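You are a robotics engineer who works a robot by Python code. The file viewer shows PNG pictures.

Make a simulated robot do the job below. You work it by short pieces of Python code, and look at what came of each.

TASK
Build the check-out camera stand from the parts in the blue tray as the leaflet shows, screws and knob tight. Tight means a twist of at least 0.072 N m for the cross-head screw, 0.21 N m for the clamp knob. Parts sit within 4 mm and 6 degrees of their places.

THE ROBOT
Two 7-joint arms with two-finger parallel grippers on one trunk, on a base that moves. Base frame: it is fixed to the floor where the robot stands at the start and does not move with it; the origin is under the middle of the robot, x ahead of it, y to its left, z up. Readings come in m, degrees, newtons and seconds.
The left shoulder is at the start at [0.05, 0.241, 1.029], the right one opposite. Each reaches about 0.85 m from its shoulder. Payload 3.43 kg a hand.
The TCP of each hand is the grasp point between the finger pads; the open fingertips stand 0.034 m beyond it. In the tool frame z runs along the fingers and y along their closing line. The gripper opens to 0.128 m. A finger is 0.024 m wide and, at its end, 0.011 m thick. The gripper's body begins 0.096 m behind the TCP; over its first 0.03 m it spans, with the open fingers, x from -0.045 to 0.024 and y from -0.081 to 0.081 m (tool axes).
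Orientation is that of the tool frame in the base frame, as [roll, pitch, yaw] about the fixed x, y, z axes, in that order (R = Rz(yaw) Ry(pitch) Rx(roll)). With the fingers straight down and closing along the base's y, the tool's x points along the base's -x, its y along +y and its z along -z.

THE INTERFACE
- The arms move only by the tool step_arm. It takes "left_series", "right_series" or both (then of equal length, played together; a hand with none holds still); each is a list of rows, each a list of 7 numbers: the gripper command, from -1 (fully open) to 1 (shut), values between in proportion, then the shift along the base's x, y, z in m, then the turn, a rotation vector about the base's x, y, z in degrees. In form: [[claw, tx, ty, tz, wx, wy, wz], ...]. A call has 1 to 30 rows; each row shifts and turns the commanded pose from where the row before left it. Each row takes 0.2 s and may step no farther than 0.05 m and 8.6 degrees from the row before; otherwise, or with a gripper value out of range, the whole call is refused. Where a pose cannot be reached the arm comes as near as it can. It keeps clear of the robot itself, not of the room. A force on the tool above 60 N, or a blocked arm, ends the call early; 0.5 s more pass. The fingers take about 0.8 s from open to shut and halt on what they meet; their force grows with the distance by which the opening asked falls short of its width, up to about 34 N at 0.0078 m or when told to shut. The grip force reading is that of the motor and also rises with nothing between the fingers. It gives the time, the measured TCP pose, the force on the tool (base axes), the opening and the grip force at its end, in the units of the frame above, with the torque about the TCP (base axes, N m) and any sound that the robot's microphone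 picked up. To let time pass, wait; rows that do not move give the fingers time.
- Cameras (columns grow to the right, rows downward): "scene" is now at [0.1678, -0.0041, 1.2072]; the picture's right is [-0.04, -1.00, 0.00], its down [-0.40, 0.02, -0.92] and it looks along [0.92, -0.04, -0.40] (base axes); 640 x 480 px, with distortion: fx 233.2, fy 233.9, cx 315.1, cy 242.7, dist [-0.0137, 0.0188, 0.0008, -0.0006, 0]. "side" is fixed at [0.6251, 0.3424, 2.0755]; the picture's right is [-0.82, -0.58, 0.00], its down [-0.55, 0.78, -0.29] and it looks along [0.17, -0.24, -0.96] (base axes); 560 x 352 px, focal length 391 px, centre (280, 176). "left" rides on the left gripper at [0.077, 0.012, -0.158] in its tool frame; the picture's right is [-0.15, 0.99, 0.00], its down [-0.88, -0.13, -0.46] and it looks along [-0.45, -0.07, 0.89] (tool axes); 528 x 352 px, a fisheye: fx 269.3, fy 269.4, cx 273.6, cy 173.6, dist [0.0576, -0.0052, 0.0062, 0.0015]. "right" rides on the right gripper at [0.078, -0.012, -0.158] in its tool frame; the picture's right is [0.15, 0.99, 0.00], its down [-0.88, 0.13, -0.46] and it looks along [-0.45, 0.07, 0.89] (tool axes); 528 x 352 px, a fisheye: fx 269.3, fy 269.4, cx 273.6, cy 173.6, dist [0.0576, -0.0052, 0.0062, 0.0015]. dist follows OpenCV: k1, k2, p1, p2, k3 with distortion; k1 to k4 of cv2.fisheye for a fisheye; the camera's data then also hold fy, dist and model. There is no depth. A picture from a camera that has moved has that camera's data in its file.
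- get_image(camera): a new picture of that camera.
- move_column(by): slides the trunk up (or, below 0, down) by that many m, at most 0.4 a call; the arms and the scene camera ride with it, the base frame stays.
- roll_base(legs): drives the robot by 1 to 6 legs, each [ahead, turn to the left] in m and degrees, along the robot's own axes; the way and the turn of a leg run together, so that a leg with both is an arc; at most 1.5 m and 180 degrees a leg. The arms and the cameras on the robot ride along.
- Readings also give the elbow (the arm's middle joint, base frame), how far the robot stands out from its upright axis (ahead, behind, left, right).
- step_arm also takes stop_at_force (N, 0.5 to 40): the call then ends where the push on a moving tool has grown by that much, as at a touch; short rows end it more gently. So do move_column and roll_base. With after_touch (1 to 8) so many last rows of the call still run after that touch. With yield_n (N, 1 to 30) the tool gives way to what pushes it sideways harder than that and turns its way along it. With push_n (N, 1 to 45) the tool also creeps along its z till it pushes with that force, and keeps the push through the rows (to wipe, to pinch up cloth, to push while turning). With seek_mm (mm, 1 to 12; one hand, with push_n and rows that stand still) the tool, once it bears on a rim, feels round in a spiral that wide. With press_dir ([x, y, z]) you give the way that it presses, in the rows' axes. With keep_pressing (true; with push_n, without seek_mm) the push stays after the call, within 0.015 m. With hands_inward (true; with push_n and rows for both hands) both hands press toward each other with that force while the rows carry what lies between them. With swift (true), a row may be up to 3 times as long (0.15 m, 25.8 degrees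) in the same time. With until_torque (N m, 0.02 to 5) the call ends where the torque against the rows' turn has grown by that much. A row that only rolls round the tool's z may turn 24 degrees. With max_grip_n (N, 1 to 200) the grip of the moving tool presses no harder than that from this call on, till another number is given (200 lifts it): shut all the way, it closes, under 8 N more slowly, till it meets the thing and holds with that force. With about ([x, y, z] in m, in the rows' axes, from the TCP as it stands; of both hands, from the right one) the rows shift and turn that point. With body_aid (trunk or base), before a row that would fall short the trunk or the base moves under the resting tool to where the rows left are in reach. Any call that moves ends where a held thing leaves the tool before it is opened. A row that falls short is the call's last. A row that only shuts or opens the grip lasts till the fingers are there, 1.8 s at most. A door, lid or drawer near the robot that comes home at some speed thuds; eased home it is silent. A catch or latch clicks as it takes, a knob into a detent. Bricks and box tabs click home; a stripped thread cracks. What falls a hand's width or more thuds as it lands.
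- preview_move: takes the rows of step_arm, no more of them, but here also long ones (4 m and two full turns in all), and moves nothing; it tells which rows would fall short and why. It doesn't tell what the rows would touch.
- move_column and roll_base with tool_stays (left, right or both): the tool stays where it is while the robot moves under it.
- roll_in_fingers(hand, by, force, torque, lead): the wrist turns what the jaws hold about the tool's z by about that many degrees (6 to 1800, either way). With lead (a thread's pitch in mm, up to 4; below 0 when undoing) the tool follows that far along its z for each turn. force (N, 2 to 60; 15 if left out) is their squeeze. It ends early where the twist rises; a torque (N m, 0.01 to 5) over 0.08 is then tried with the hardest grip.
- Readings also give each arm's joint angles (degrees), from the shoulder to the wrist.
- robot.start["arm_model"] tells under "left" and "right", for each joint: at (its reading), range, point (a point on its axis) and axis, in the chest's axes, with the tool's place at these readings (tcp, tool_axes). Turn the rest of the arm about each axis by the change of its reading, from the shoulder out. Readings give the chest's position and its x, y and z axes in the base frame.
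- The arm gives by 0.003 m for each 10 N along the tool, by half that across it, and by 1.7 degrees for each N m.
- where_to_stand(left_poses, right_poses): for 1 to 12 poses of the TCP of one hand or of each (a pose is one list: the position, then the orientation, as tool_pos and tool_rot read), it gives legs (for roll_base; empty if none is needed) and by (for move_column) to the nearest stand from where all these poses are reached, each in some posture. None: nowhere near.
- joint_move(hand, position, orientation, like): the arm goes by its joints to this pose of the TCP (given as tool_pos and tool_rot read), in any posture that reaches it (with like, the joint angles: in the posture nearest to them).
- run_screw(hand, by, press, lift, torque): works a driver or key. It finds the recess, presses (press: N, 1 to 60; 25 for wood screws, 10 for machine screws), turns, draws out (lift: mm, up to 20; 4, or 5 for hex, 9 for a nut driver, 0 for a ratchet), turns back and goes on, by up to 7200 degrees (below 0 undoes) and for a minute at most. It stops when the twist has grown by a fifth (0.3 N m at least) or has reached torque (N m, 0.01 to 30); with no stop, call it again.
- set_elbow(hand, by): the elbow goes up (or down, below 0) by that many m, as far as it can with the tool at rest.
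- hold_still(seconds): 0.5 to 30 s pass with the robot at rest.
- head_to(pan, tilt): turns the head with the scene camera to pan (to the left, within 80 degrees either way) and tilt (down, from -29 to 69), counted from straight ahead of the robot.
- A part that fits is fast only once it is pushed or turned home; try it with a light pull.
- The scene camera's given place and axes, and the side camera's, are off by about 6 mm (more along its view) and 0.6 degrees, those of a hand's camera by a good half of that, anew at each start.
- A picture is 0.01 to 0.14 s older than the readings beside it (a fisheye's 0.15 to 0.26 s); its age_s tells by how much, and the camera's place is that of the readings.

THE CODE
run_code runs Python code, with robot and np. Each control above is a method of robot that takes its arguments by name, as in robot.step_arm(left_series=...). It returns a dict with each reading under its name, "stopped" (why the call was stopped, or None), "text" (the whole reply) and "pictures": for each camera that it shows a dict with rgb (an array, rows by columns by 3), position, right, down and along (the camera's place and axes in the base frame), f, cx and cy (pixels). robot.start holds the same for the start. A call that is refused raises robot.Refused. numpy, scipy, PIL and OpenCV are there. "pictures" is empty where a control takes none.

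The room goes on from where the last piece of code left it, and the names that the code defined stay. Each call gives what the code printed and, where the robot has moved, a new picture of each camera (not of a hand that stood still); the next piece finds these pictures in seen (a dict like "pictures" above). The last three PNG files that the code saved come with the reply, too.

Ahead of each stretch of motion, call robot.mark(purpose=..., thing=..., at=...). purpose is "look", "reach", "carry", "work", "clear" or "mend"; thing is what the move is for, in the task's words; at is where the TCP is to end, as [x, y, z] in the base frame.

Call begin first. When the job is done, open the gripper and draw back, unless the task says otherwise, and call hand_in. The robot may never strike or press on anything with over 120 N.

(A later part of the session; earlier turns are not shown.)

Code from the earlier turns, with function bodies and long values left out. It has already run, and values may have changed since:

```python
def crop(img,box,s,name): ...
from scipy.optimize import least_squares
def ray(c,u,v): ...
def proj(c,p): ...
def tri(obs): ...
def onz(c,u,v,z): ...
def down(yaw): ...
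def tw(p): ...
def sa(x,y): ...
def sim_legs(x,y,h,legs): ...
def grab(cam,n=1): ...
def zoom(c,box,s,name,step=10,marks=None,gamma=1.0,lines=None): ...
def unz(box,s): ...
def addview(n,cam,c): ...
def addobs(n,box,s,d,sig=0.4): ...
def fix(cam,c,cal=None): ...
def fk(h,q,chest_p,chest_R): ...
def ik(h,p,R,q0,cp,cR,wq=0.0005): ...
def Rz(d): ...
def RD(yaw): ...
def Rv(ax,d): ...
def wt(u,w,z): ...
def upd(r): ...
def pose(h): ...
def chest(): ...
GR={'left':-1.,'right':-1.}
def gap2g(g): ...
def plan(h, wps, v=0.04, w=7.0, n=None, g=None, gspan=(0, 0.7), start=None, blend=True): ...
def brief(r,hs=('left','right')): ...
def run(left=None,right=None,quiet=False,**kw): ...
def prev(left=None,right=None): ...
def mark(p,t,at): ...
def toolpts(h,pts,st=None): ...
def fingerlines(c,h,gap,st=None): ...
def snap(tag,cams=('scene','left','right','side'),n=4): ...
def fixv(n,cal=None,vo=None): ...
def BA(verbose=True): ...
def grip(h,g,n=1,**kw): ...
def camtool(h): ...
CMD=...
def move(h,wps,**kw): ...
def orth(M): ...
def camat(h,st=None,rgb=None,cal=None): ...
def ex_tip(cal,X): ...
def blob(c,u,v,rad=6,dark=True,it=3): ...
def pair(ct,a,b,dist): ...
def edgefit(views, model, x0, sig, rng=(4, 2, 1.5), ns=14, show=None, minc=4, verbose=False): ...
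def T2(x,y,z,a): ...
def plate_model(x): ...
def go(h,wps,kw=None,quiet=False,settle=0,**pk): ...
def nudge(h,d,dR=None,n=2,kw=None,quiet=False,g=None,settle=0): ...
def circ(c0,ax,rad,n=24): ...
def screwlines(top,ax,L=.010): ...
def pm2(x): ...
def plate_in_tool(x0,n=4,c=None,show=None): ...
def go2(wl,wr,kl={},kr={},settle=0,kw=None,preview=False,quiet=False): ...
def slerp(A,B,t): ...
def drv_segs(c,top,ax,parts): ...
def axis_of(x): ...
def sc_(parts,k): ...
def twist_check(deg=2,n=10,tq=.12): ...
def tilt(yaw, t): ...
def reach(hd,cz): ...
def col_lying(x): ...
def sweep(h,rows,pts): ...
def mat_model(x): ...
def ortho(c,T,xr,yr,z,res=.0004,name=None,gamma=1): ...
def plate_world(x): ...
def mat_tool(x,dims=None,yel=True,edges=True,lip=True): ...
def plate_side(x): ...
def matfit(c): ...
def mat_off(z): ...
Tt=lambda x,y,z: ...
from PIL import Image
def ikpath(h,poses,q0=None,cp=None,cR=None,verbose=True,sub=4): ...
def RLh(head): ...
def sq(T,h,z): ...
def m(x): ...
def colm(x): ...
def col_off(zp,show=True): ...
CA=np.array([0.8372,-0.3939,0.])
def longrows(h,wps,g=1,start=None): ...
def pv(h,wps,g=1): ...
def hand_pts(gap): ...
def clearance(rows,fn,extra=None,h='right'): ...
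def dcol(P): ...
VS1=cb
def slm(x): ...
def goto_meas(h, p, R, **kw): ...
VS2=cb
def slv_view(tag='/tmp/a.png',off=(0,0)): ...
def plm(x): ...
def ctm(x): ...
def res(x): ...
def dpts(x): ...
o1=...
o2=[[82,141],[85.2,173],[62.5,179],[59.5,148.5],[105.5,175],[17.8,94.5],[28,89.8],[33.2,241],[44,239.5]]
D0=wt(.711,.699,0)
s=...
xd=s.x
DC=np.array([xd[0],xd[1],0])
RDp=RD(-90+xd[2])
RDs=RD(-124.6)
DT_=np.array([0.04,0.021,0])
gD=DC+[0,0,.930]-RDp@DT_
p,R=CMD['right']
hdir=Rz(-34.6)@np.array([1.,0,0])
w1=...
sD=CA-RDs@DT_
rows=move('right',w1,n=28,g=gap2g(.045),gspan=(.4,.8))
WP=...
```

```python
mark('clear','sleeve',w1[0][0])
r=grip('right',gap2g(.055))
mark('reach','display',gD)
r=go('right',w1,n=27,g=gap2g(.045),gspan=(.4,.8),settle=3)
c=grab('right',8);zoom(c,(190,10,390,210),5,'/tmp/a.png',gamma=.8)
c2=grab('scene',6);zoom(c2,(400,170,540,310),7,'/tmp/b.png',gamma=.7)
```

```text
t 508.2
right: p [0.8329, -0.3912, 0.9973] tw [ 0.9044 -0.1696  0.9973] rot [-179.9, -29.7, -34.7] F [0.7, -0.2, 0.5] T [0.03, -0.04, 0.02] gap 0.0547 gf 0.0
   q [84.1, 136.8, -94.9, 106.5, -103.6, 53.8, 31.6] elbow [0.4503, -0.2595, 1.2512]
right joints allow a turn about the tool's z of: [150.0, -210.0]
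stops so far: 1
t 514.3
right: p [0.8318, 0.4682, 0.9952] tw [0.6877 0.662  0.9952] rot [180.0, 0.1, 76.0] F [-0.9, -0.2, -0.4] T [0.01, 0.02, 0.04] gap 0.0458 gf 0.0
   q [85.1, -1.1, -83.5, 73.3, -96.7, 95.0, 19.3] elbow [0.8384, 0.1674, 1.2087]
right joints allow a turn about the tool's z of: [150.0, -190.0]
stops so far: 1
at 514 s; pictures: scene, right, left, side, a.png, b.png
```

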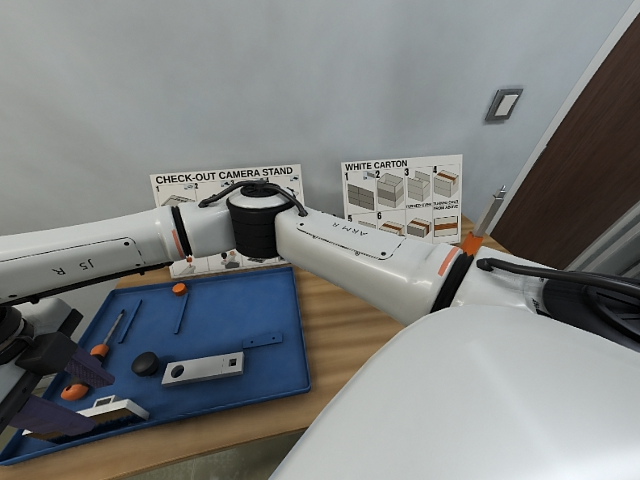

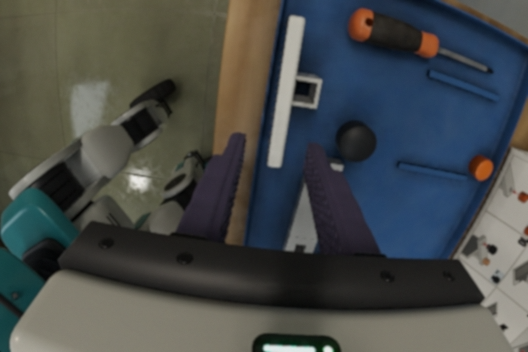

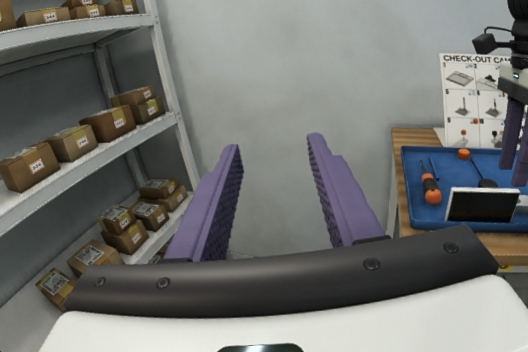

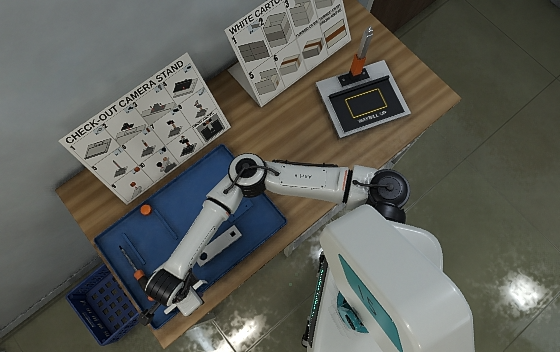

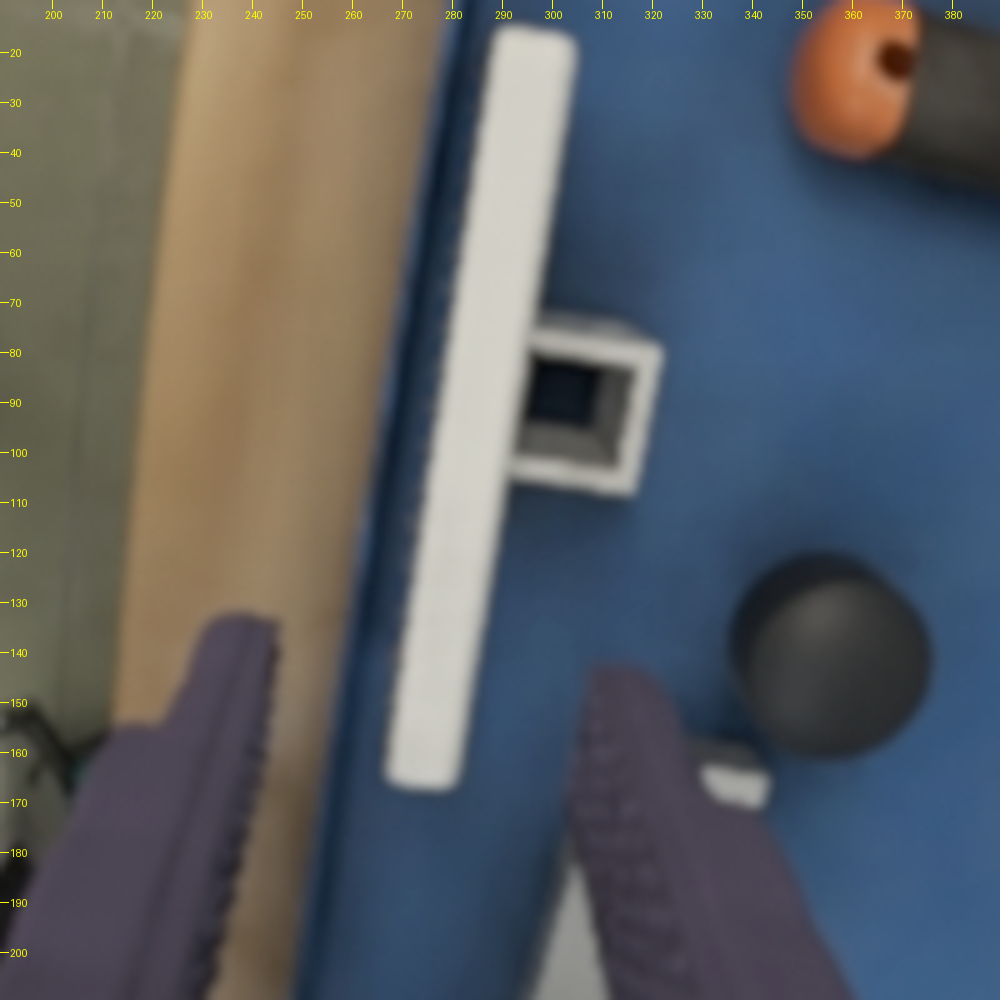

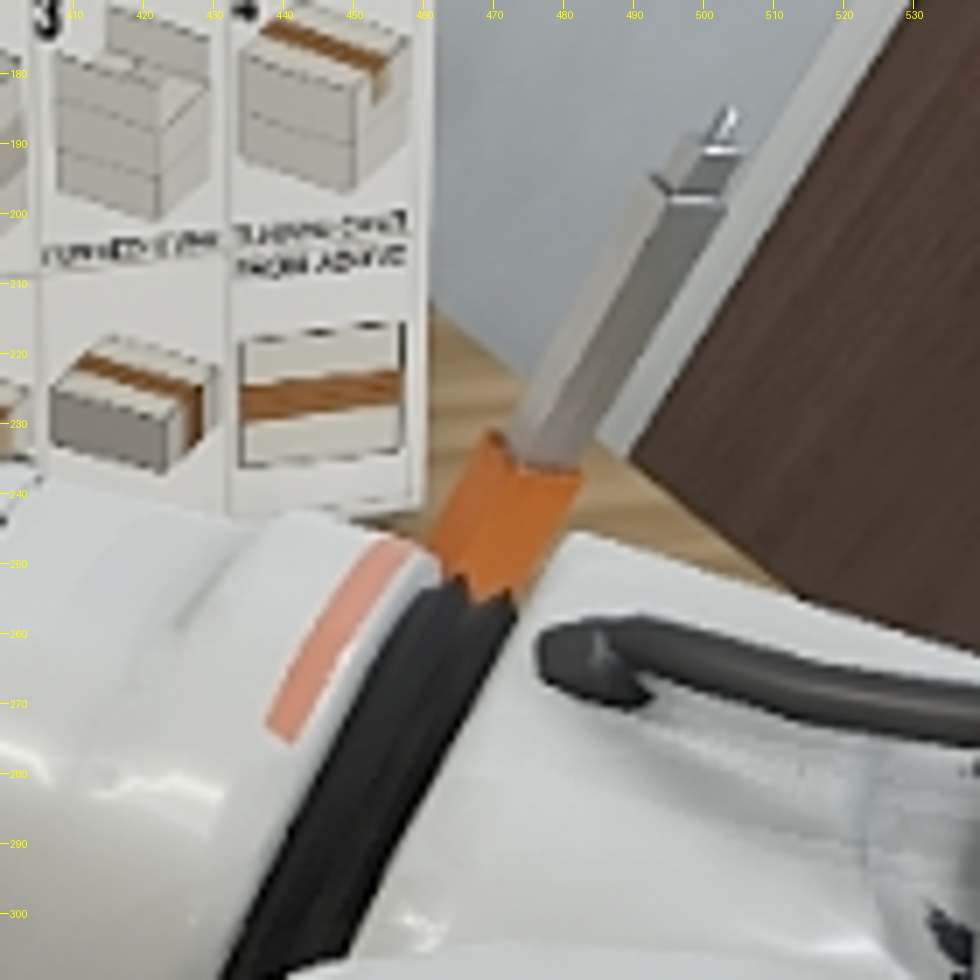

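```python
c=grab('right',8);cb=camat('right',st=pose('right'),rgb=c['rgb']);VD1=cb
def dm(x):
    T=T2(x[0],x[1],0,x[2]);h=x[3];zc=x[4];zp=x[5];hw=x[6];f0=x[7];f1=x[8];i=x[9]
    return [(T(f0,-hw,zp),T(f0,hw,zp)),(T(f1,-hw,zp),T(f1,hw,zp)),(T(f0-.001,hw,zp),T(f1+.001,hw,zp)),(T(f0-.001,-hw,zp),T(f1+.001,-hw,zp)),
            (T(h,-h,zc),T(h,h,zc)),(T(-.008,h,zc),T(h,h,zc)),(T(-.008,-h,zc),T(h,-h,zc)),(T(i,-i,zc),T(i,i,zc)),(T(-.008,i,zc),T(i,i,zc)),(T(-.008,-i,zc),T(i,-i,zc)),
            (T(i,-i,.856),T(i,.004,.856)),(T(-.003,-i,.856),T(i,-i,.856))]
xd2=edgefit([cb],dm,list(xd)+[.0105],[.003,.003,2,.001,.003,.002,.001,.001,.001,.001],rng=(3,2,1.5),show={0:((255,5,335,175),6,'/tmp/a.png',.8)},verbose=True);print(xd2,xd)
```

```text
n 168 med px 0.09631637283316422
[  0.8635   0.4993 -13.6969   0.0146   0.896    0.9336   0.0645  -0.0142  -0.0269   0.0101] [  0.8623   0.5005 -13.5523   0.0153   0.8892   0.9288   0.0657  -0.0141  -0.028 ]
at 514 s; pictures: a.png
```

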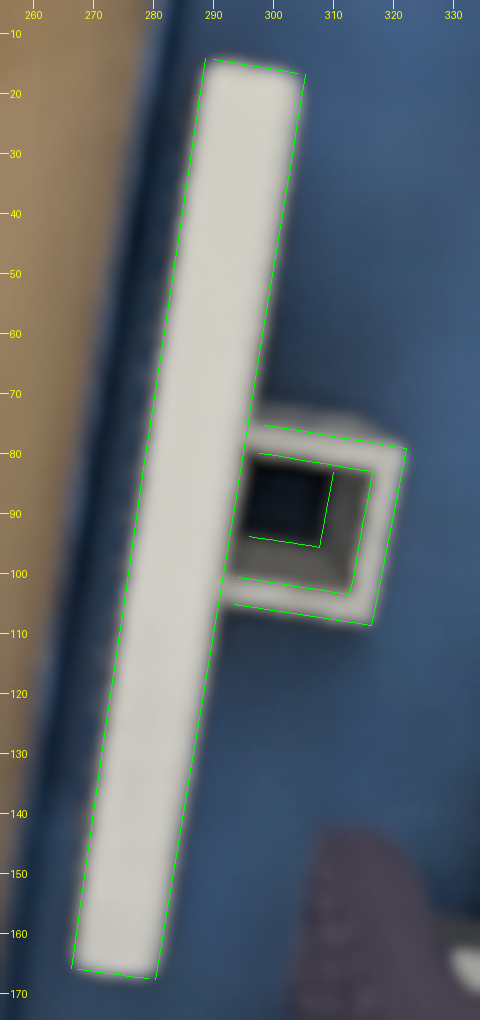

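```python
RDp=RD(-90+xd2[2]);DT_=np.array([0.04,0.0205,0])
gD=np.array([xd2[0],xd2[1],.934])-RDp@DT_
mark('reach','display',gD)
r=goto_meas('right',gD,RDp,n=5,g=gap2g(.032),settle=2)
def disp_fit(x0,show=True,sig=[.003,.003,2,.0005,.001,.001,.0005,.0005,.0005,.0005]):
    c=grab('right',8);cb=camat('right',st=pose('right'),rgb=c['rgb'])
    def dm2(x):
        S=dm(x);T=T2(x[0],x[1],0,x[2]);hw=x[6];zp=x[5]
        return [(T(x[7],-.02,zp),T(x[7],hw*.8,zp)),(T(x[8],-.02,zp),T(x[8],hw*.8,zp))]+S[4:]
    x=edgefit([cb],dm2,x0,sig,rng=(3,2,1.5),show={0:((245,5,355,195),5,'/tmp/a.png',.8)} if show else None,verbose=True)
    p,R=pose('right');print(x,'collar in tool',R.T@(np.array([x[0],x[1],x[4]])-p))
    return x,cb
xd3,_=disp_fit(xd2)
```

```text
t 515.8
right: p [0.837, 0.4649, 0.9356] tw [0.6935 0.6601 0.9356] rot [179.9, 0.1, 76.3] F [-0.7, -0.3, -0.9] T [-0.02, 0.03, 0.01] gap 0.0318 gf 0.1
   q [79.8, -0.5, -87.6, 72.1, -100.5, 89.3, 17.7] elbow [0.8378, 0.1648, 1.1788]
right joints allow a turn about the tool's z of: [160.0, -190.0]
stops so far: 1
n 140 med px 0.0908859933176476
[  0.8649   0.499  -13.523    0.0145   0.896    0.9335   0.0645  -0.0144  -0.0271   0.0103] collar in tool [0.0398 0.0189 0.0396]
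at 516 s; pictures: scene, right, side, a.png
```

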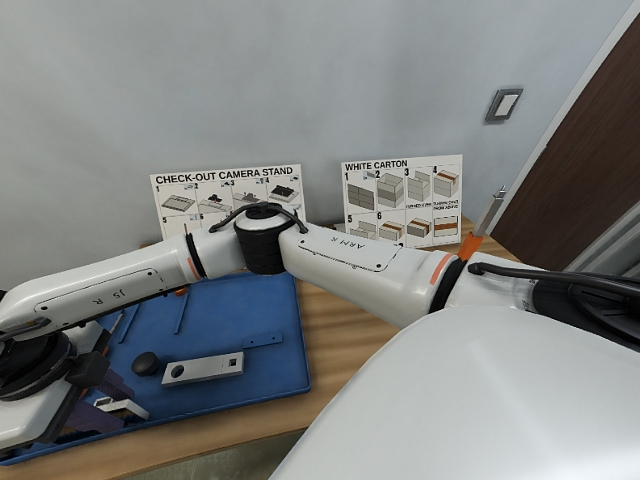

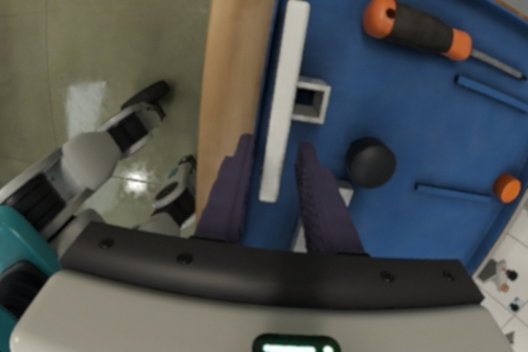

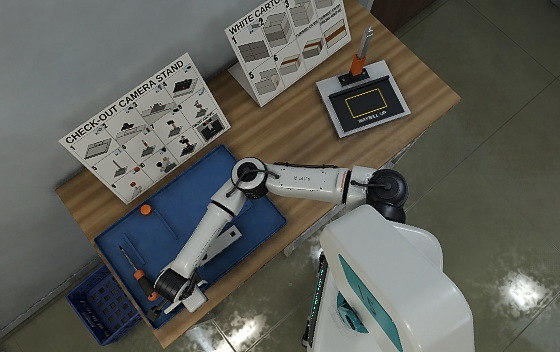

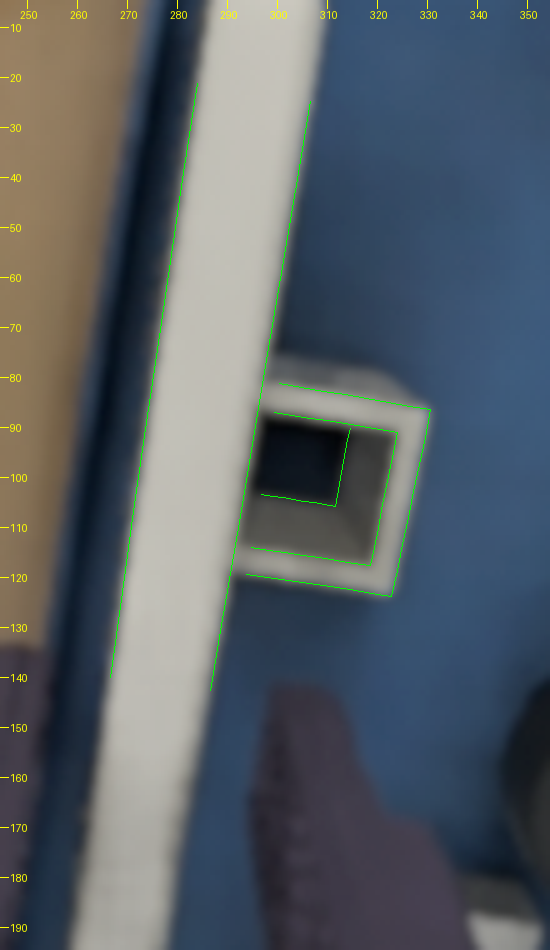

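```python
r=nudge('right',CMD['right'][1]@np.array([0,-0.0015,0]),n=1,g=1,settle=4)
xd4,_=disp_fit(xd3)
p,R=pose('right');DT_=R.T@(np.array([xd4[0],xd4[1],xd4[4]])-p)
RDs=RD(-124.6);sD=CA-RDs@(DT_*[1,1,0]);print(sD)
zTop=1.1424+0.012+0.04+DT_[2]
p=CMD['right'][0]
front=sD-0.04*hdir+[0,0,zTop]
w2=[(p+[0,0,.07],RDp),(np.array([0.88,0.1,1.05]),RD(-114)),(np.array([0.80,-0.22,1.10]),RDs),(front+[-.012,.035,-.01],RDs),(front,RDs)]
ext=np.array([[xx,yy,zz] for xx in np.linspace(-.025,.105,8) for yy in(-.007,.007) for zz in(0.002,.04,.08)]+[[xx,yy,zz] for xx in(.025,.04,.055) for yy in(.02,.036) for zz in(.04,.08)])
rows=move('right',w2,n=27);print(clearance(rows,dcol,ext));prev(right=rows)
```

```text
t 516.9
right: p [0.8347, 0.4654, 0.9342] tw [0.6912 0.66   0.9342] rot [179.9, 0.1, 76.3] F [-0.2, -0.6, 1.0] T [0.02, 0.0, 0.01] gap 0.0125 gf 34.0
   q [79.8, -0.7, -87.6, 72.3, -100.6, 89.4, 18.0] elbow [0.8375, 0.167, 1.1755]
right joints allow a turn about the tool's z of: [160.0, -190.0]
stops so far: 1
n 140 med px 0.09927844173865345
[  0.8644   0.4991 -13.5059   0.0144   0.8956   0.9336   0.0645  -0.0143  -0.0269   0.0102] collar in tool [0.0398 0.0208 0.0385]
[ 0.7975 -0.4149  0.    ]
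[0.786, 0.786, 0.786, 0.776, 0.745, 0.701, 0.655, 0.608, 0.562, 0.517, 0.471, 0.426, 0.379, 0.332, 0.285, 0.238, 0.193, 0.149, 0.112, 0.095, 0.102, 0.078, 0.056, 0.041, 0.028, 0.02, 0.017]
27 rows: every row is in reach
at 517 s; pictures: scene, right, side, a.png
```

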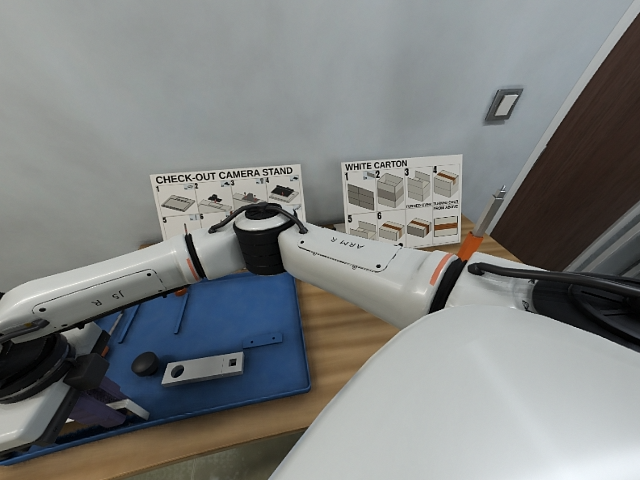

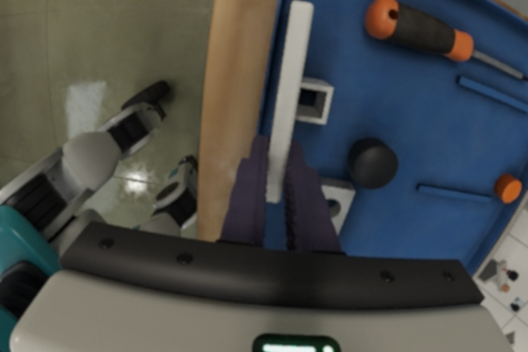

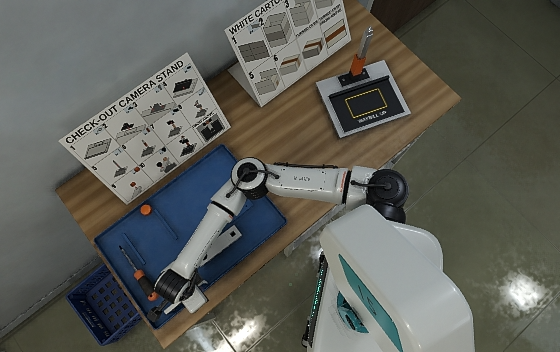

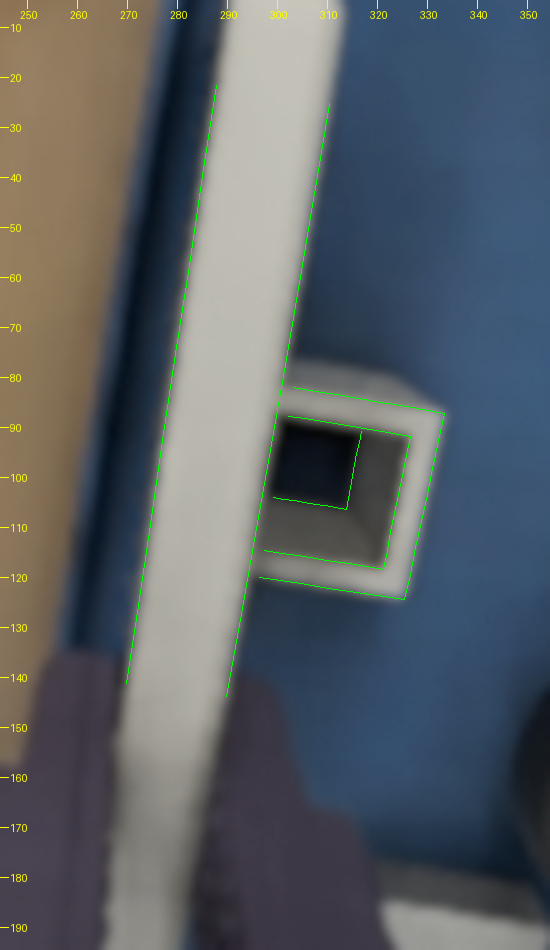

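```python
mark('carry','display',sD+[0,0,1.075])
r=go('right',w2,n=30,settle=4)
c=grab('right',8);zoom(c,(245,20,405,180),6,'/tmp/a.png',gamma=.8)
c2=grab('scene',6);zoom(c2,(440,60,640,290),5,'/tmp/b.png',gamma=.7)
```

```text
t 524.3
right: p [0.7638, -0.3907, 1.2339] tw [ 0.8374 -0.1865  1.2339] rot [-179.9, 0.1, 55.4] F [-0.5, 0.2, -2.2] T [-0.04, 0.03, 0.02] gap 0.0125 gf 34.0
   q [48.4, 131.7, -46.7, 68.8, -68.1, 107.8, -83.0] elbow [0.5227, -0.2428, 1.3714]
right joints allow a turn about the tool's z of: [270.0, -90.0]
stops so far: 1
at 524 s; pictures: scene, right, left, side, a.png, b.png
```

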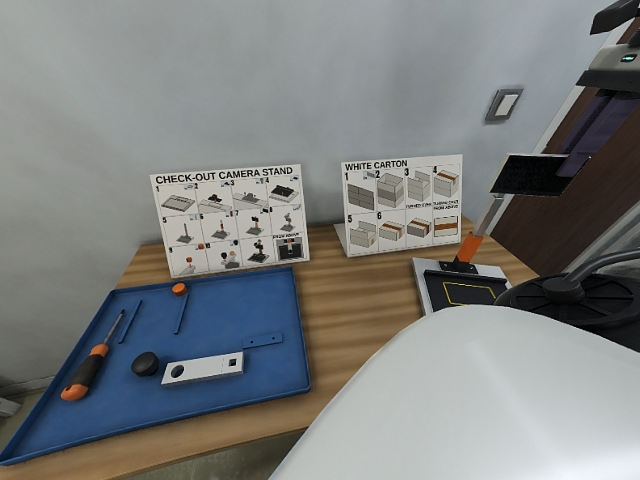

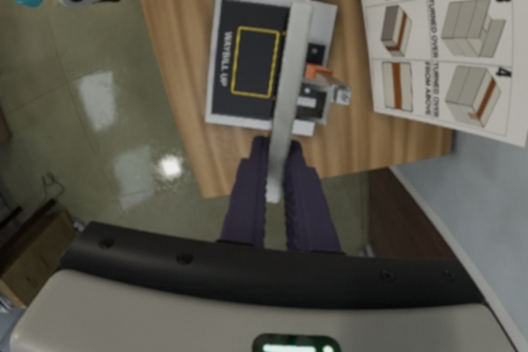

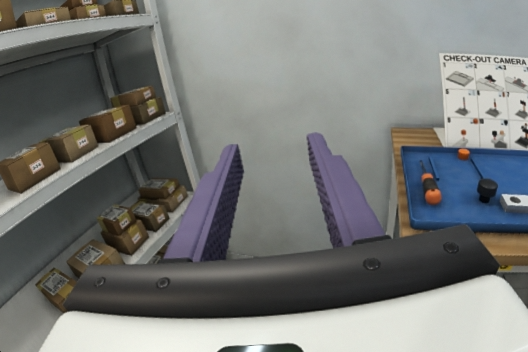

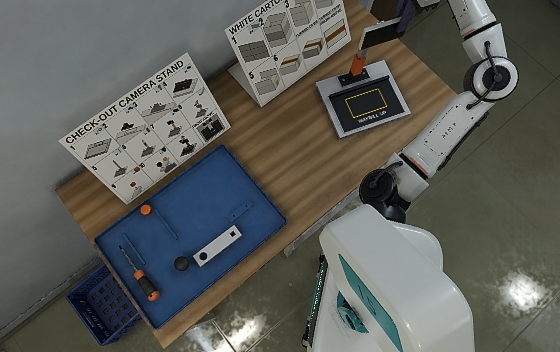

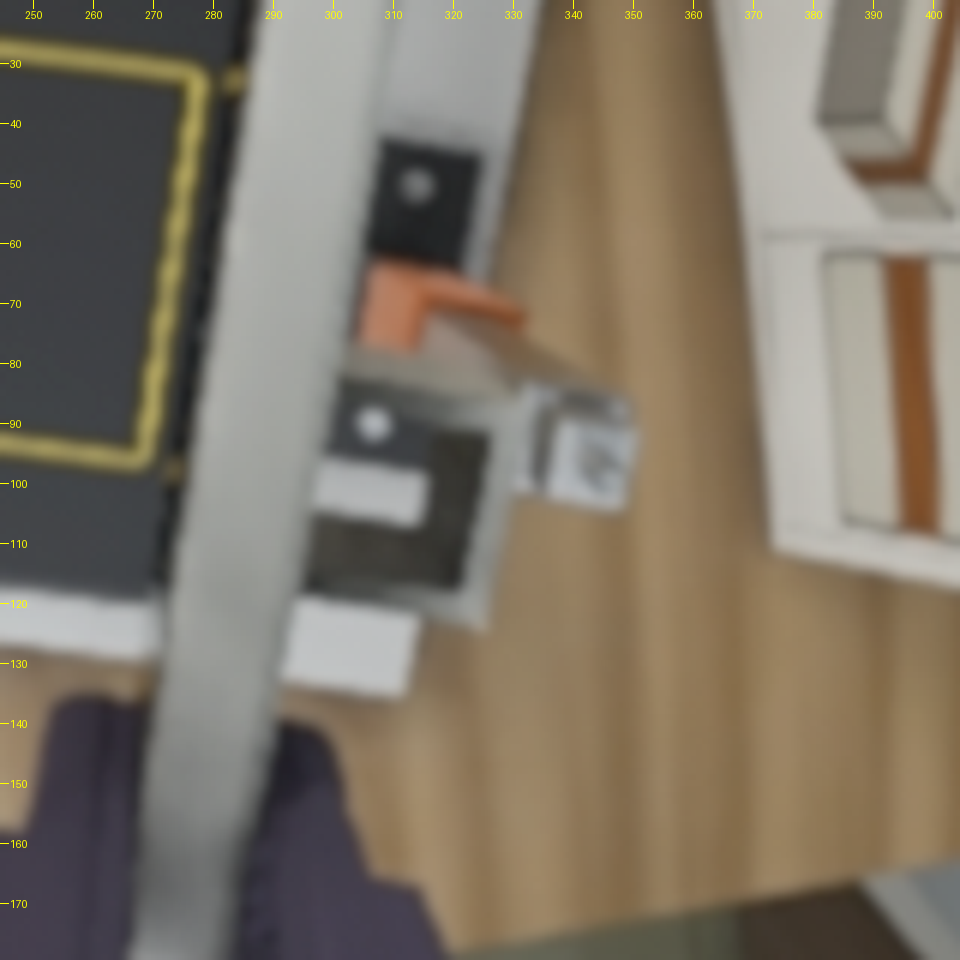

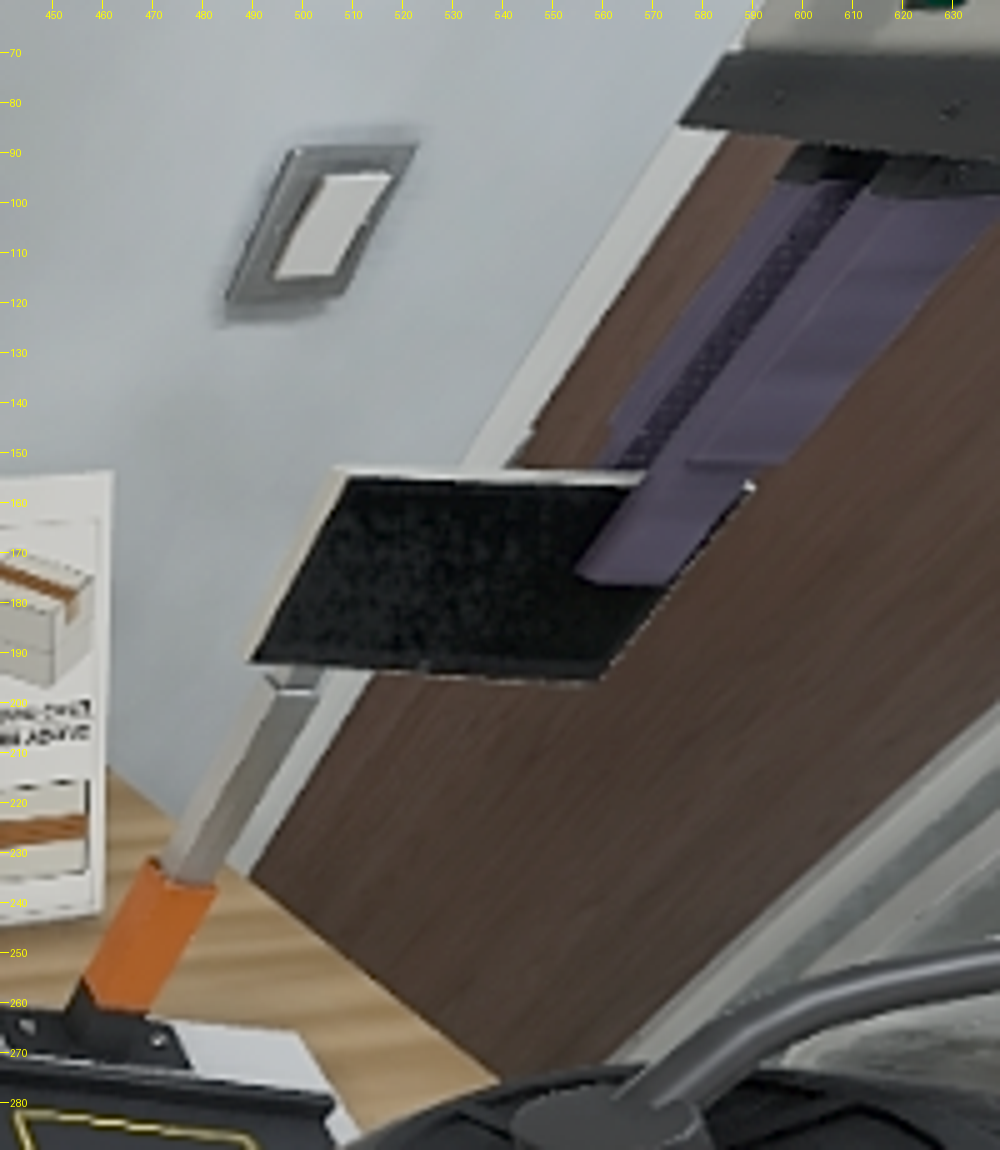

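```python
def collar_view(box=(285,70,365,130),fit_tenon=True):
    c=grab('right',8);p,R=pose('right');cb=camat('right',st=(p,R),rgb=c['rgb'])
    tp=p+R@DT_;i=.0103
    def mm(x):
        T=T2(x[0],x[1],tp[2],x[2]);Tb=T2(x[3],x[4],tp[2]-.04,x[2])
        return [(T(i,-i,0),T(i,i,0)),(T(-.006,i,0),T(i,i,0)),(T(-.006,-i,0),T(i,-i,0)),(Tb(i,-i,0),Tb(i,.003,0)),(Tb(-.003,-i,0),Tb(i,-i,0))]
    x=edgefit([cb],mm,[tp[0],tp[1],-34.6,tp[0],tp[1]],[.002,.002,1,.002,.002],rng=(2.5,1.5))
    print('collar top',x[:2],'bottom',x[3:],'yaw',x[2],'pred',tp)
    def tm(y):
        T=T2(y[0],y[1],0,-34.6);t=.007
        return sq(T,t,1.1296)[:2]+[(T(-.01,.01,1.1118),T(.01,.01,1.1118))]
    y=edgefit([cb],tm,CA[:2],[.003,.003],rng=(2.5,1.5)) if fit_tenon else CA[:2];print('tenon',y)
    Tc=T2(y[0],y[1],0,-34.6)
    L=[proj(cb,np.linspace(a,b,5)) for a,b in mm(x)+sq(Tc,.010,1.1118)+sq(Tc,.007,1.1296)]+[proj(cb,circ(Tc(0,0,1.1424),[0,0,1],.0025))]
    s=700/(box[2]-box[0]);im1=zoom(c,box,s,None,gamma=.8);im2=zoom(c,box,s,None,gamma=.8,lines=L)
    im=Image.new('RGB',(1400,im1.size[1]));im.paste(im1,(0,0));im.paste(im2,(700,0));im.save('/tmp/a.png')
    return x,y
xc,yt=collar_view()
```

```text
collar top [ 0.8035 -0.3697] bottom [ 0.8033 -0.3706] yaw -34.47201619421044 pred [ 0.8034 -0.3697  1.1953]
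tenon [ 0.8371 -0.3944]
at 524 s; pictures: a.png
```

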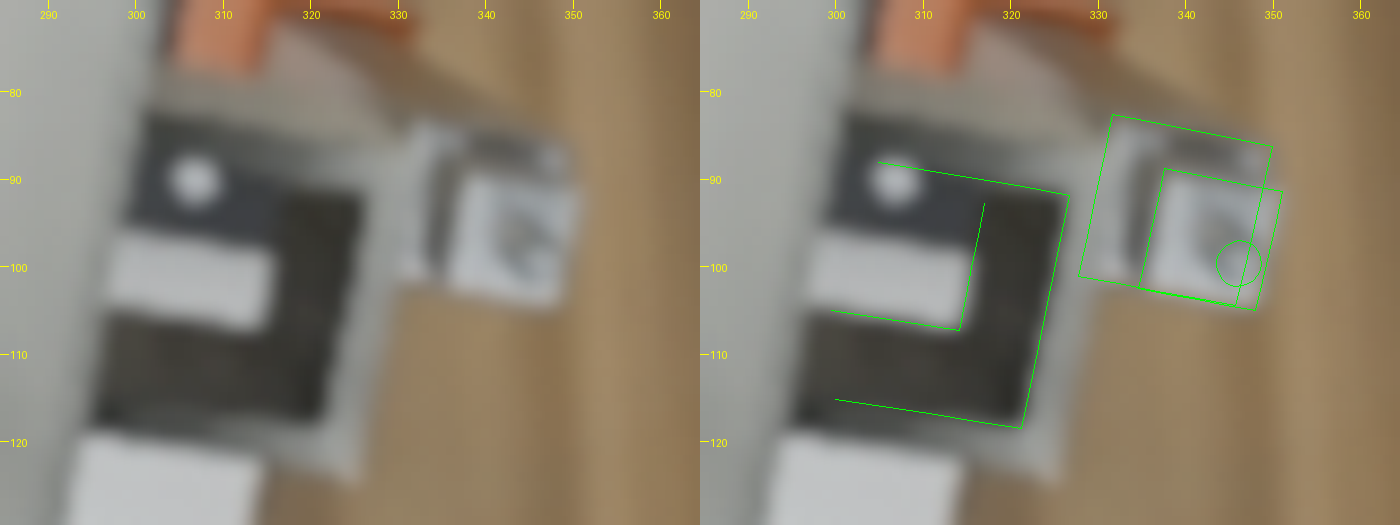

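```python
p,R=CMD['right'];d=np.array([0.0337,-0.0242,0])
rows=move('right',[(p+d+[0,0,-.002],R),(p+d+[0,0,-.039],R)],n=9)
pp=np.cumsum(np.array(rows)[:,1:4],0)-d;print(pp.round(4))
r=go('right',[(p+d+[0,0,-.002],R),(p+d+[0,0,-.039],R)],n=9,settle=3,blend=False)
xc,yt=collar_view(box=(280,70,345,130),fit_tenon=False)
```

```text
[[-0.0299  0.0215 -0.0002]
 [-0.0234  0.0168 -0.0006]
 [-0.0149  0.0107 -0.0011]
 [-0.0067  0.0048 -0.0025]
 [-0.0015  0.0011 -0.0072]
 [-0.      0.     -0.0164]
 [-0.      0.     -0.0268]
 [-0.      0.     -0.0346]
 [-0.      0.     -0.039 ]]
t 526.8
right: p [0.7983, -0.4152, 1.1941] tw [ 0.877  -0.2015  1.1941] rot [179.9, 0.0, 55.3] F [0.0, -0.3, -1.7] T [-0.06, 0.02, 0.01] gap 0.0125 gf 34.7
   q [43.7, 125.9, -49.7, 62.1, -67.5, 101.3, -86.0] elbow [0.5561, -0.2495, 1.3659]
right joints allow a turn about the tool's z of: [310.0, -90.0]
stops so far: 1
collar top [ 0.8381 -0.3944] bottom [ 0.8385 -0.3954] yaw -34.62375034172565 pred [ 0.8381 -0.3943  1.1556]
tenon [ 0.8372 -0.3939]
at 527 s; pictures: scene, right, side, a.png
```

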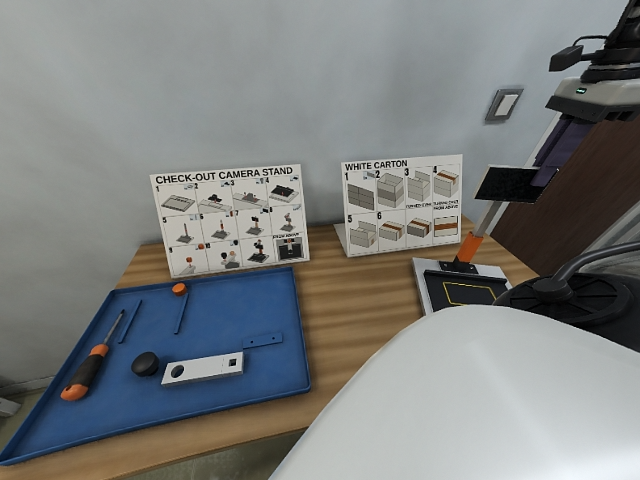

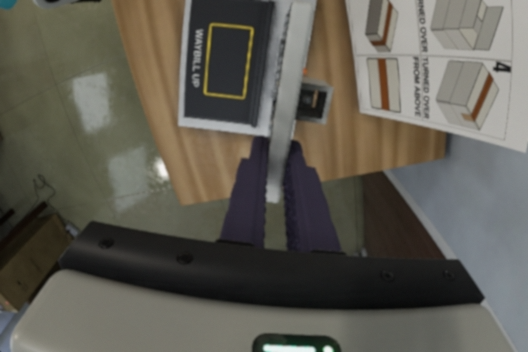

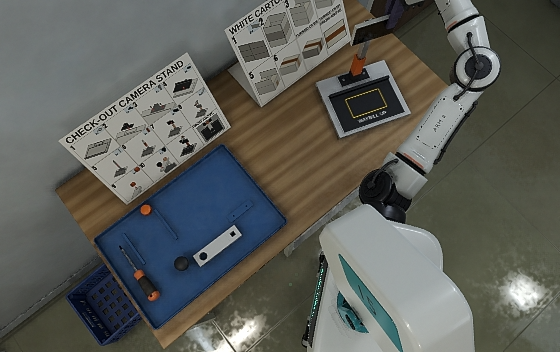

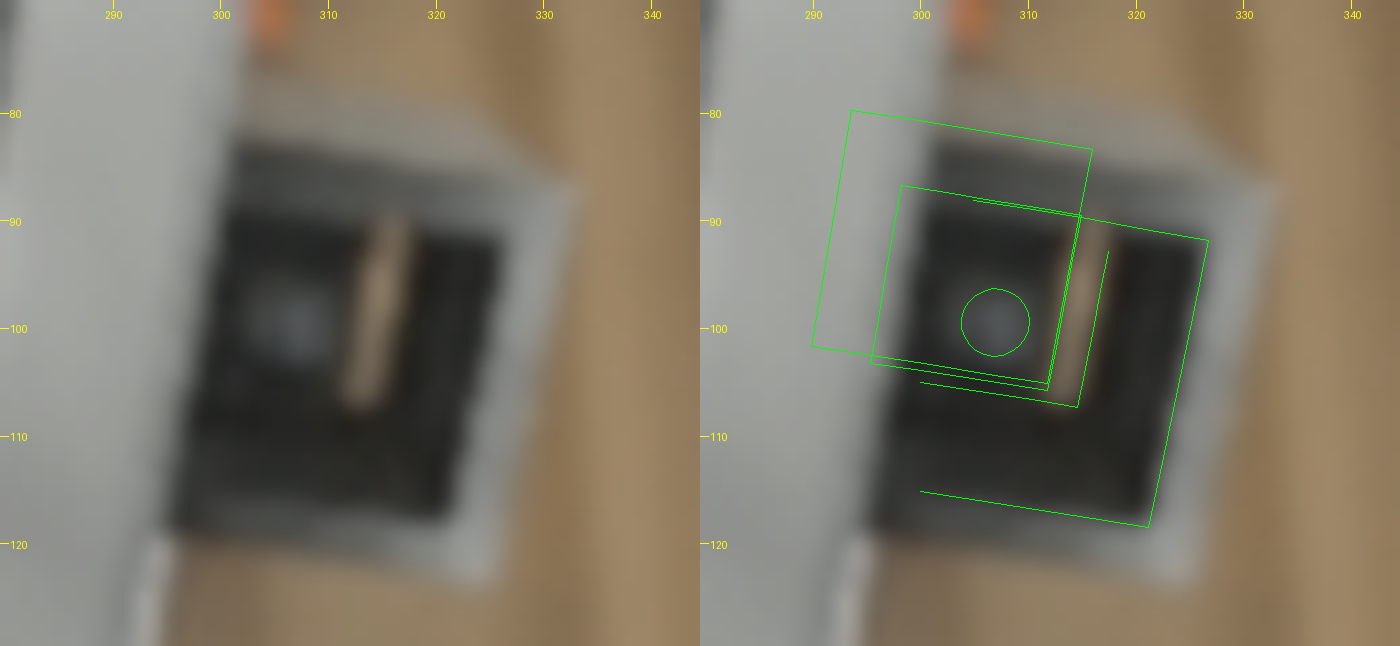

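```python
p,R=CMD['right'];d=np.array([-0.0011,0.0010,0])
r=nudge('right',d,n=2,quiet=True)
p,R=CMD['right'];tg=np.array([p[0],p[1],1.066])
r=go('right',[(tg,R)],n=18,kw=dict(stop_at_force=7))
c2=grab('scene',6);zoom(c2,(420,130,580,310),6,'/tmp/b.png',gamma=.7)
```

```text
t 533.5
right: p [0.7972, -0.4154, 1.0781] tw [ 0.876  -0.202   1.0781] rot [179.9, 0.0, 55.3] F [1.1, 0.2, -2.3] T [-0.04, -0.01, 0.0] gap 0.0125 gf 34.3
   q [54.7, 124.9, -70.8, 73.8, -68.4, 85.3, -82.5] elbow [0.5362, -0.2636, 1.3345]
right joints allow a turn about the tool's z of: [320.0, -90.0]
stops so far: 1
stopped in row 17 (right hand): the force on the tool changed by as much as was asked; the commanded pose now lies on the row's line, as far along as the tool got
at 534 s; pictures: scene, right, left, side, b.png
```

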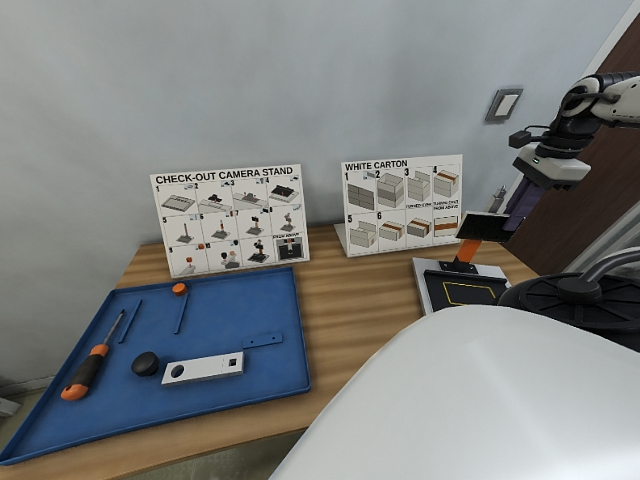

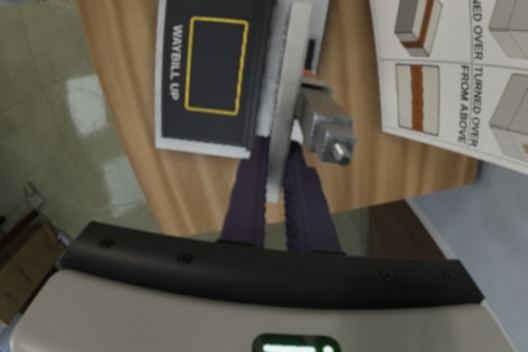

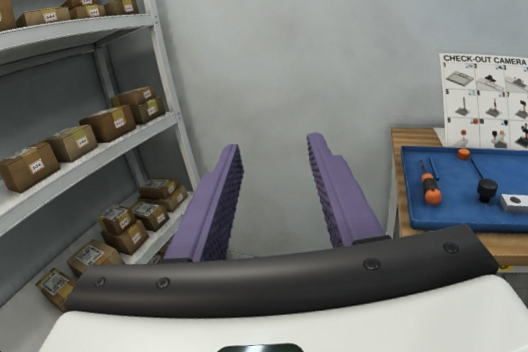

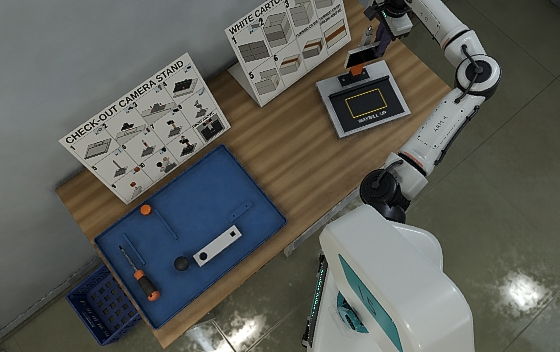

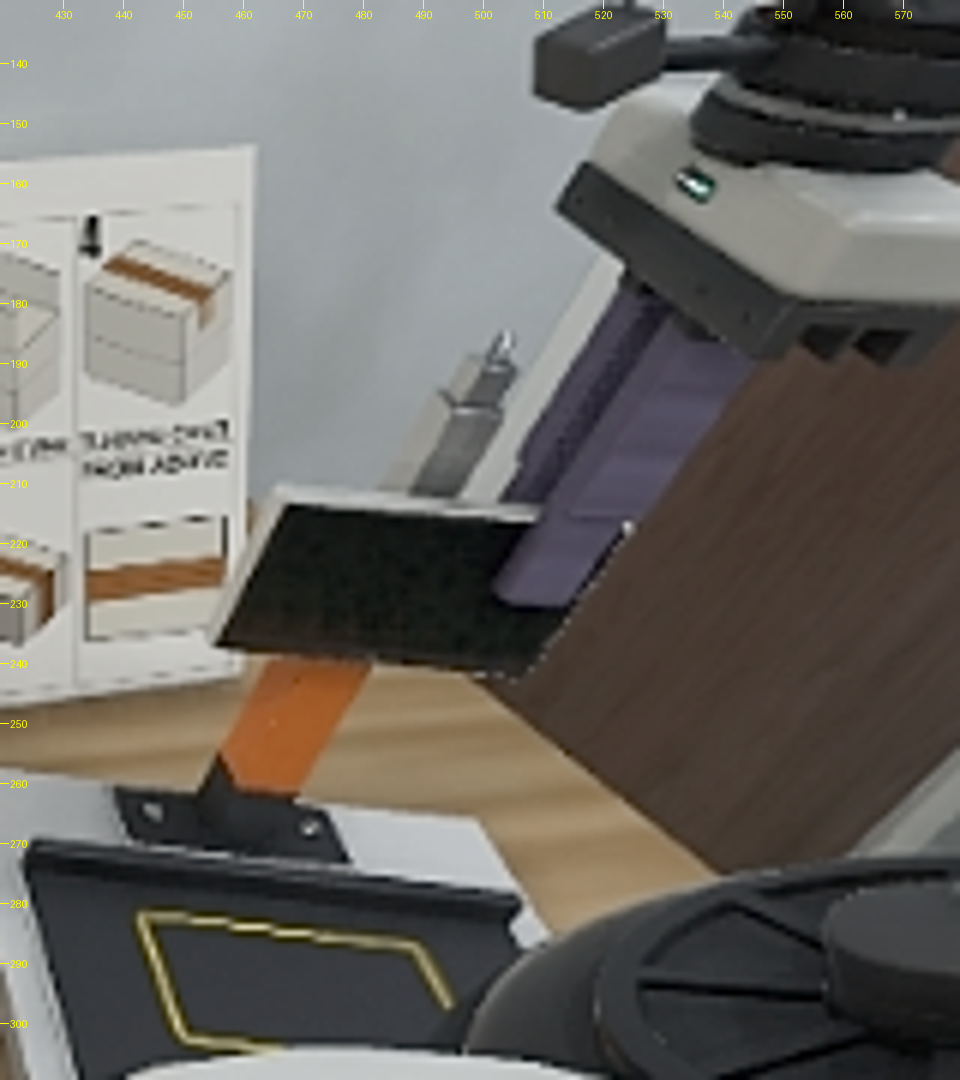

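```python
SQ=wt(.7506,.4856,0);RO=wt(.7552,.5954,0);ha=np.degrees(np.arctan2(*(RO-SQ)[1::-1]));print(SQ,ha)
RA=RD(ha-180);RAs=RD(-34.6)
gA=SQ+0.03*RA[:,0]+[0,0,.892]
p,R=CMD['right']
w1=[(p+[0,0,.045],R),(p+[0,0,.05]-0.055*hdir+0.01*R[:,0],R),(np.array([0.84,-0.12,1.09]),RD(-118)),(np.array([0.87,0.17,1.0]),RD(-110)),(gA+[0,0,.06],RA)]
sA=CA+0.03*RAs[:,0]
WP=w1+[(gA,RA),(gA+[0,0,.06],RA),(np.array([0.88,0.1,1.03]),RD(-90)),(np.array([0.82,-0.2,1.11]),RD(-55)),(sA+[0,0,1.19]+[0.02,.06,0],RD(-38))]+[(sA+[0,0,z],RAs) for z in(1.19,1.17,1.148,1.20)]
pv('right',WP);ikpath('right',[(str(i),)+w for i,w in enumerate(WP)])
def dstand(P):
    Q_=(P-CA)@Rz(-34.6);d1=dcol(P)
    lo=np.array([-.027,-.065,.996]);hi=np.array([-.0142,.065,1.074]);d2=np.linalg.norm(np.maximum(np.maximum(lo-Q_,Q_-hi),0),axis=1)
    return np.minimum(d1,d2)
GR['right']=gap2g(.032);rows=move('right',w1,n=27,g=gap2g(.066),gspan=(.4,.8));GR['right']=1
print(clearance(rows,dstand));prev(right=rows)
```

```text
[0.8485 0.2817 0.    ] 73.06452400711134
every row is in reach
0 [ 51. 126. -63.  71. -68.  91. -83.] err 0.0000 0.0 margin 21 (J2) elbow tw [ 0.59 -0.11  1.34]
1 [ 56. 136. -66.  87. -66.  90. -78.] err 0.0000 0.0 margin 11 (J2) elbow tw [ 0.53 -0.11  1.36]
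2 [ 43. 122. -42. 122. -67.  83. -32.] err 0.0000 0.0 margin 22 (J4) elbow tw [ 0.62 -0.1   1.36]
3 [-41. 146.  29. 120. -63.  51.   6.] err 0.0000 0.0 margin 1 (J2) elbow tw [0.78 0.15 1.42]
4 [-66. 147.  55. 114. -80.  54.  20.] err 0.0306 8.5 margin 0 (J1) elbow tw [0.83 0.19 1.33]
5 [-66. 147.  45. 116. -85.  42.  22.] err 0.0515 11.8 margin 0 (J1) elbow tw [0.83 0.19 1.33]
6 [-66. 147.  55. 114. -80.  54.  20.] err 0.0306 8.5 margin 0 (J2) elbow tw [0.83 0.19 1.33]
7 [-52. 115.  52. 123. -78.  80. -17.] err 0.0000 0.0 margin 14 (J1) elbow tw [0.8  0.02 1.32]
8 [ -66.   62.   97.  117.  -88.  115. -105.] err 0.0132 4.8 margin 0 (J1) elbow tw [ 0.61 -0.13  1.18]
9 [ -66.   62.  109.   97.  -99.  115. -146.] err 0.0387 15.7 margin 0 (J1) elbow tw [ 0.61 -0.13  1.19]
10 [ -66.   61.  111.   88. -106.  115. -163.] err 0.0401 16.1 margin 0 (J1) elbow tw [ 0.6  -0.13  1.19]
11 [ -66.   61.  109.   88. -106.  115. -163.] err 0.0343 13.5 margin 0 (J1) elbow tw [ 0.6  -0.13  1.19]
12 [ -66.   61.  106.   87. -106.  115. -163.] err 0.0276 10.5 margin 0 (J6) elbow tw [ 0.6  -0.13  1.18]
13 [ -66.   62.  112.   89. -107.  115. -163.] err 0.0429 17.5 margin 0 (J1) elbow tw [ 0.6  -0.13  1.19]
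[0.009, 0.009, 0.007, 0.013, 0.019, 0.031, 0.041, 0.051, 0.067, 0.097, 0.131, 0.163, 0.187, 0.214, 0.244, 0.277, 0.311, 0.346, 0.382, 0.418, 0.454, 0.489, 0.518, 0.542, 0.558, 0.568, 0.573]
27 rows: every row is in reach
at 534 s; pictures: scene, side
```

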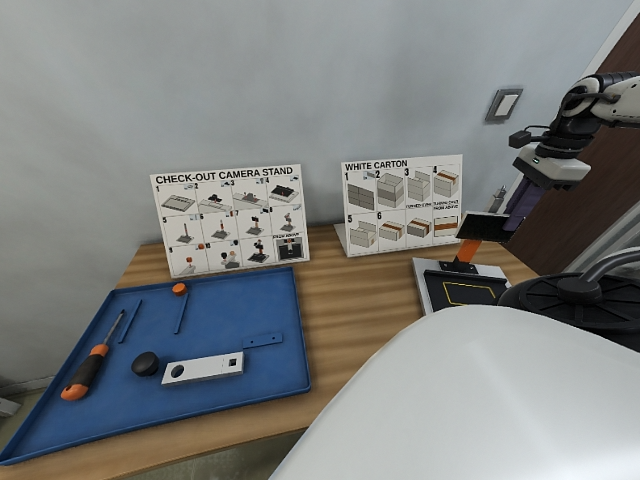

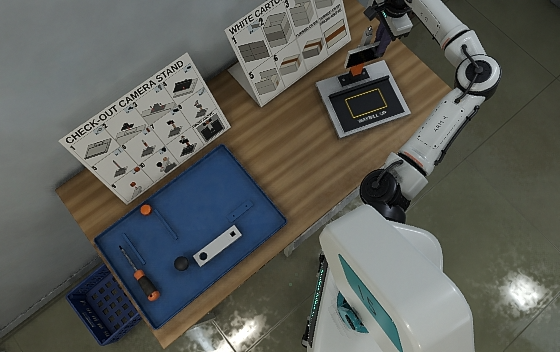

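```python
mark('clear','display',CMD['right'][0]+[0,0,.055])
r=nudge('right',[0,0,-.003],n=1,quiet=True)
r=grip('right',gap2g(.032))
p,R=CMD['right']
w1=[(p+[0,0,.06],R),(p+[0,0,.062]-0.055*hdir+0.01*R[:,0],R)]+w1[2:]
mark('reach','arm',gA)
r=go('right',w1,n=27,g=gap2g(.066),gspan=(.4,.8),settle=3)
c=grab('right',8);zoom(c,(200,10,400,240),4.5,'/tmp/a.png',gamma=.8)
c3=grab('side',6);zoom(c3,(305,15,425,150),8,'/tmp/c.png',gamma=0.7)
```

```text
t 534.7
right: p [0.7965, -0.4156, 1.0765] tw [ 0.8753 -0.2024  1.0765] rot [179.9, -0.1, 55.3] F [0.9, 1.2, -0.5] T [0.03, 0.01, 0.01] gap 0.0326 gf 0.0
   q [54.9, 125.0, -71.2, 74.0, -68.3, 85.1, -82.5] elbow [0.5354, -0.2629, 1.3309]
right joints allow a turn about the tool's z of: [320.0, -90.0]
stops so far: 1
t 541.1
right: p [0.8559, 0.3109, 0.9557] tw [0.7505 0.5158 0.9557] rot [179.9, 0.0, 72.9] F [0.5, 0.3, 0.2] T [-0.03, -0.03, 0.01] gap 0.0664 gf 0.0
   q [70.4, 27.3, -73.8, 103.9, -105.6, 100.6, 21.2] elbow [0.8566, 0.013, 1.1434]
right joints allow a turn about the tool's z of: [150.0, -190.0]
stops so far: 1
at 541 s; pictures: scene, right, left, side, a.png, c.png
```

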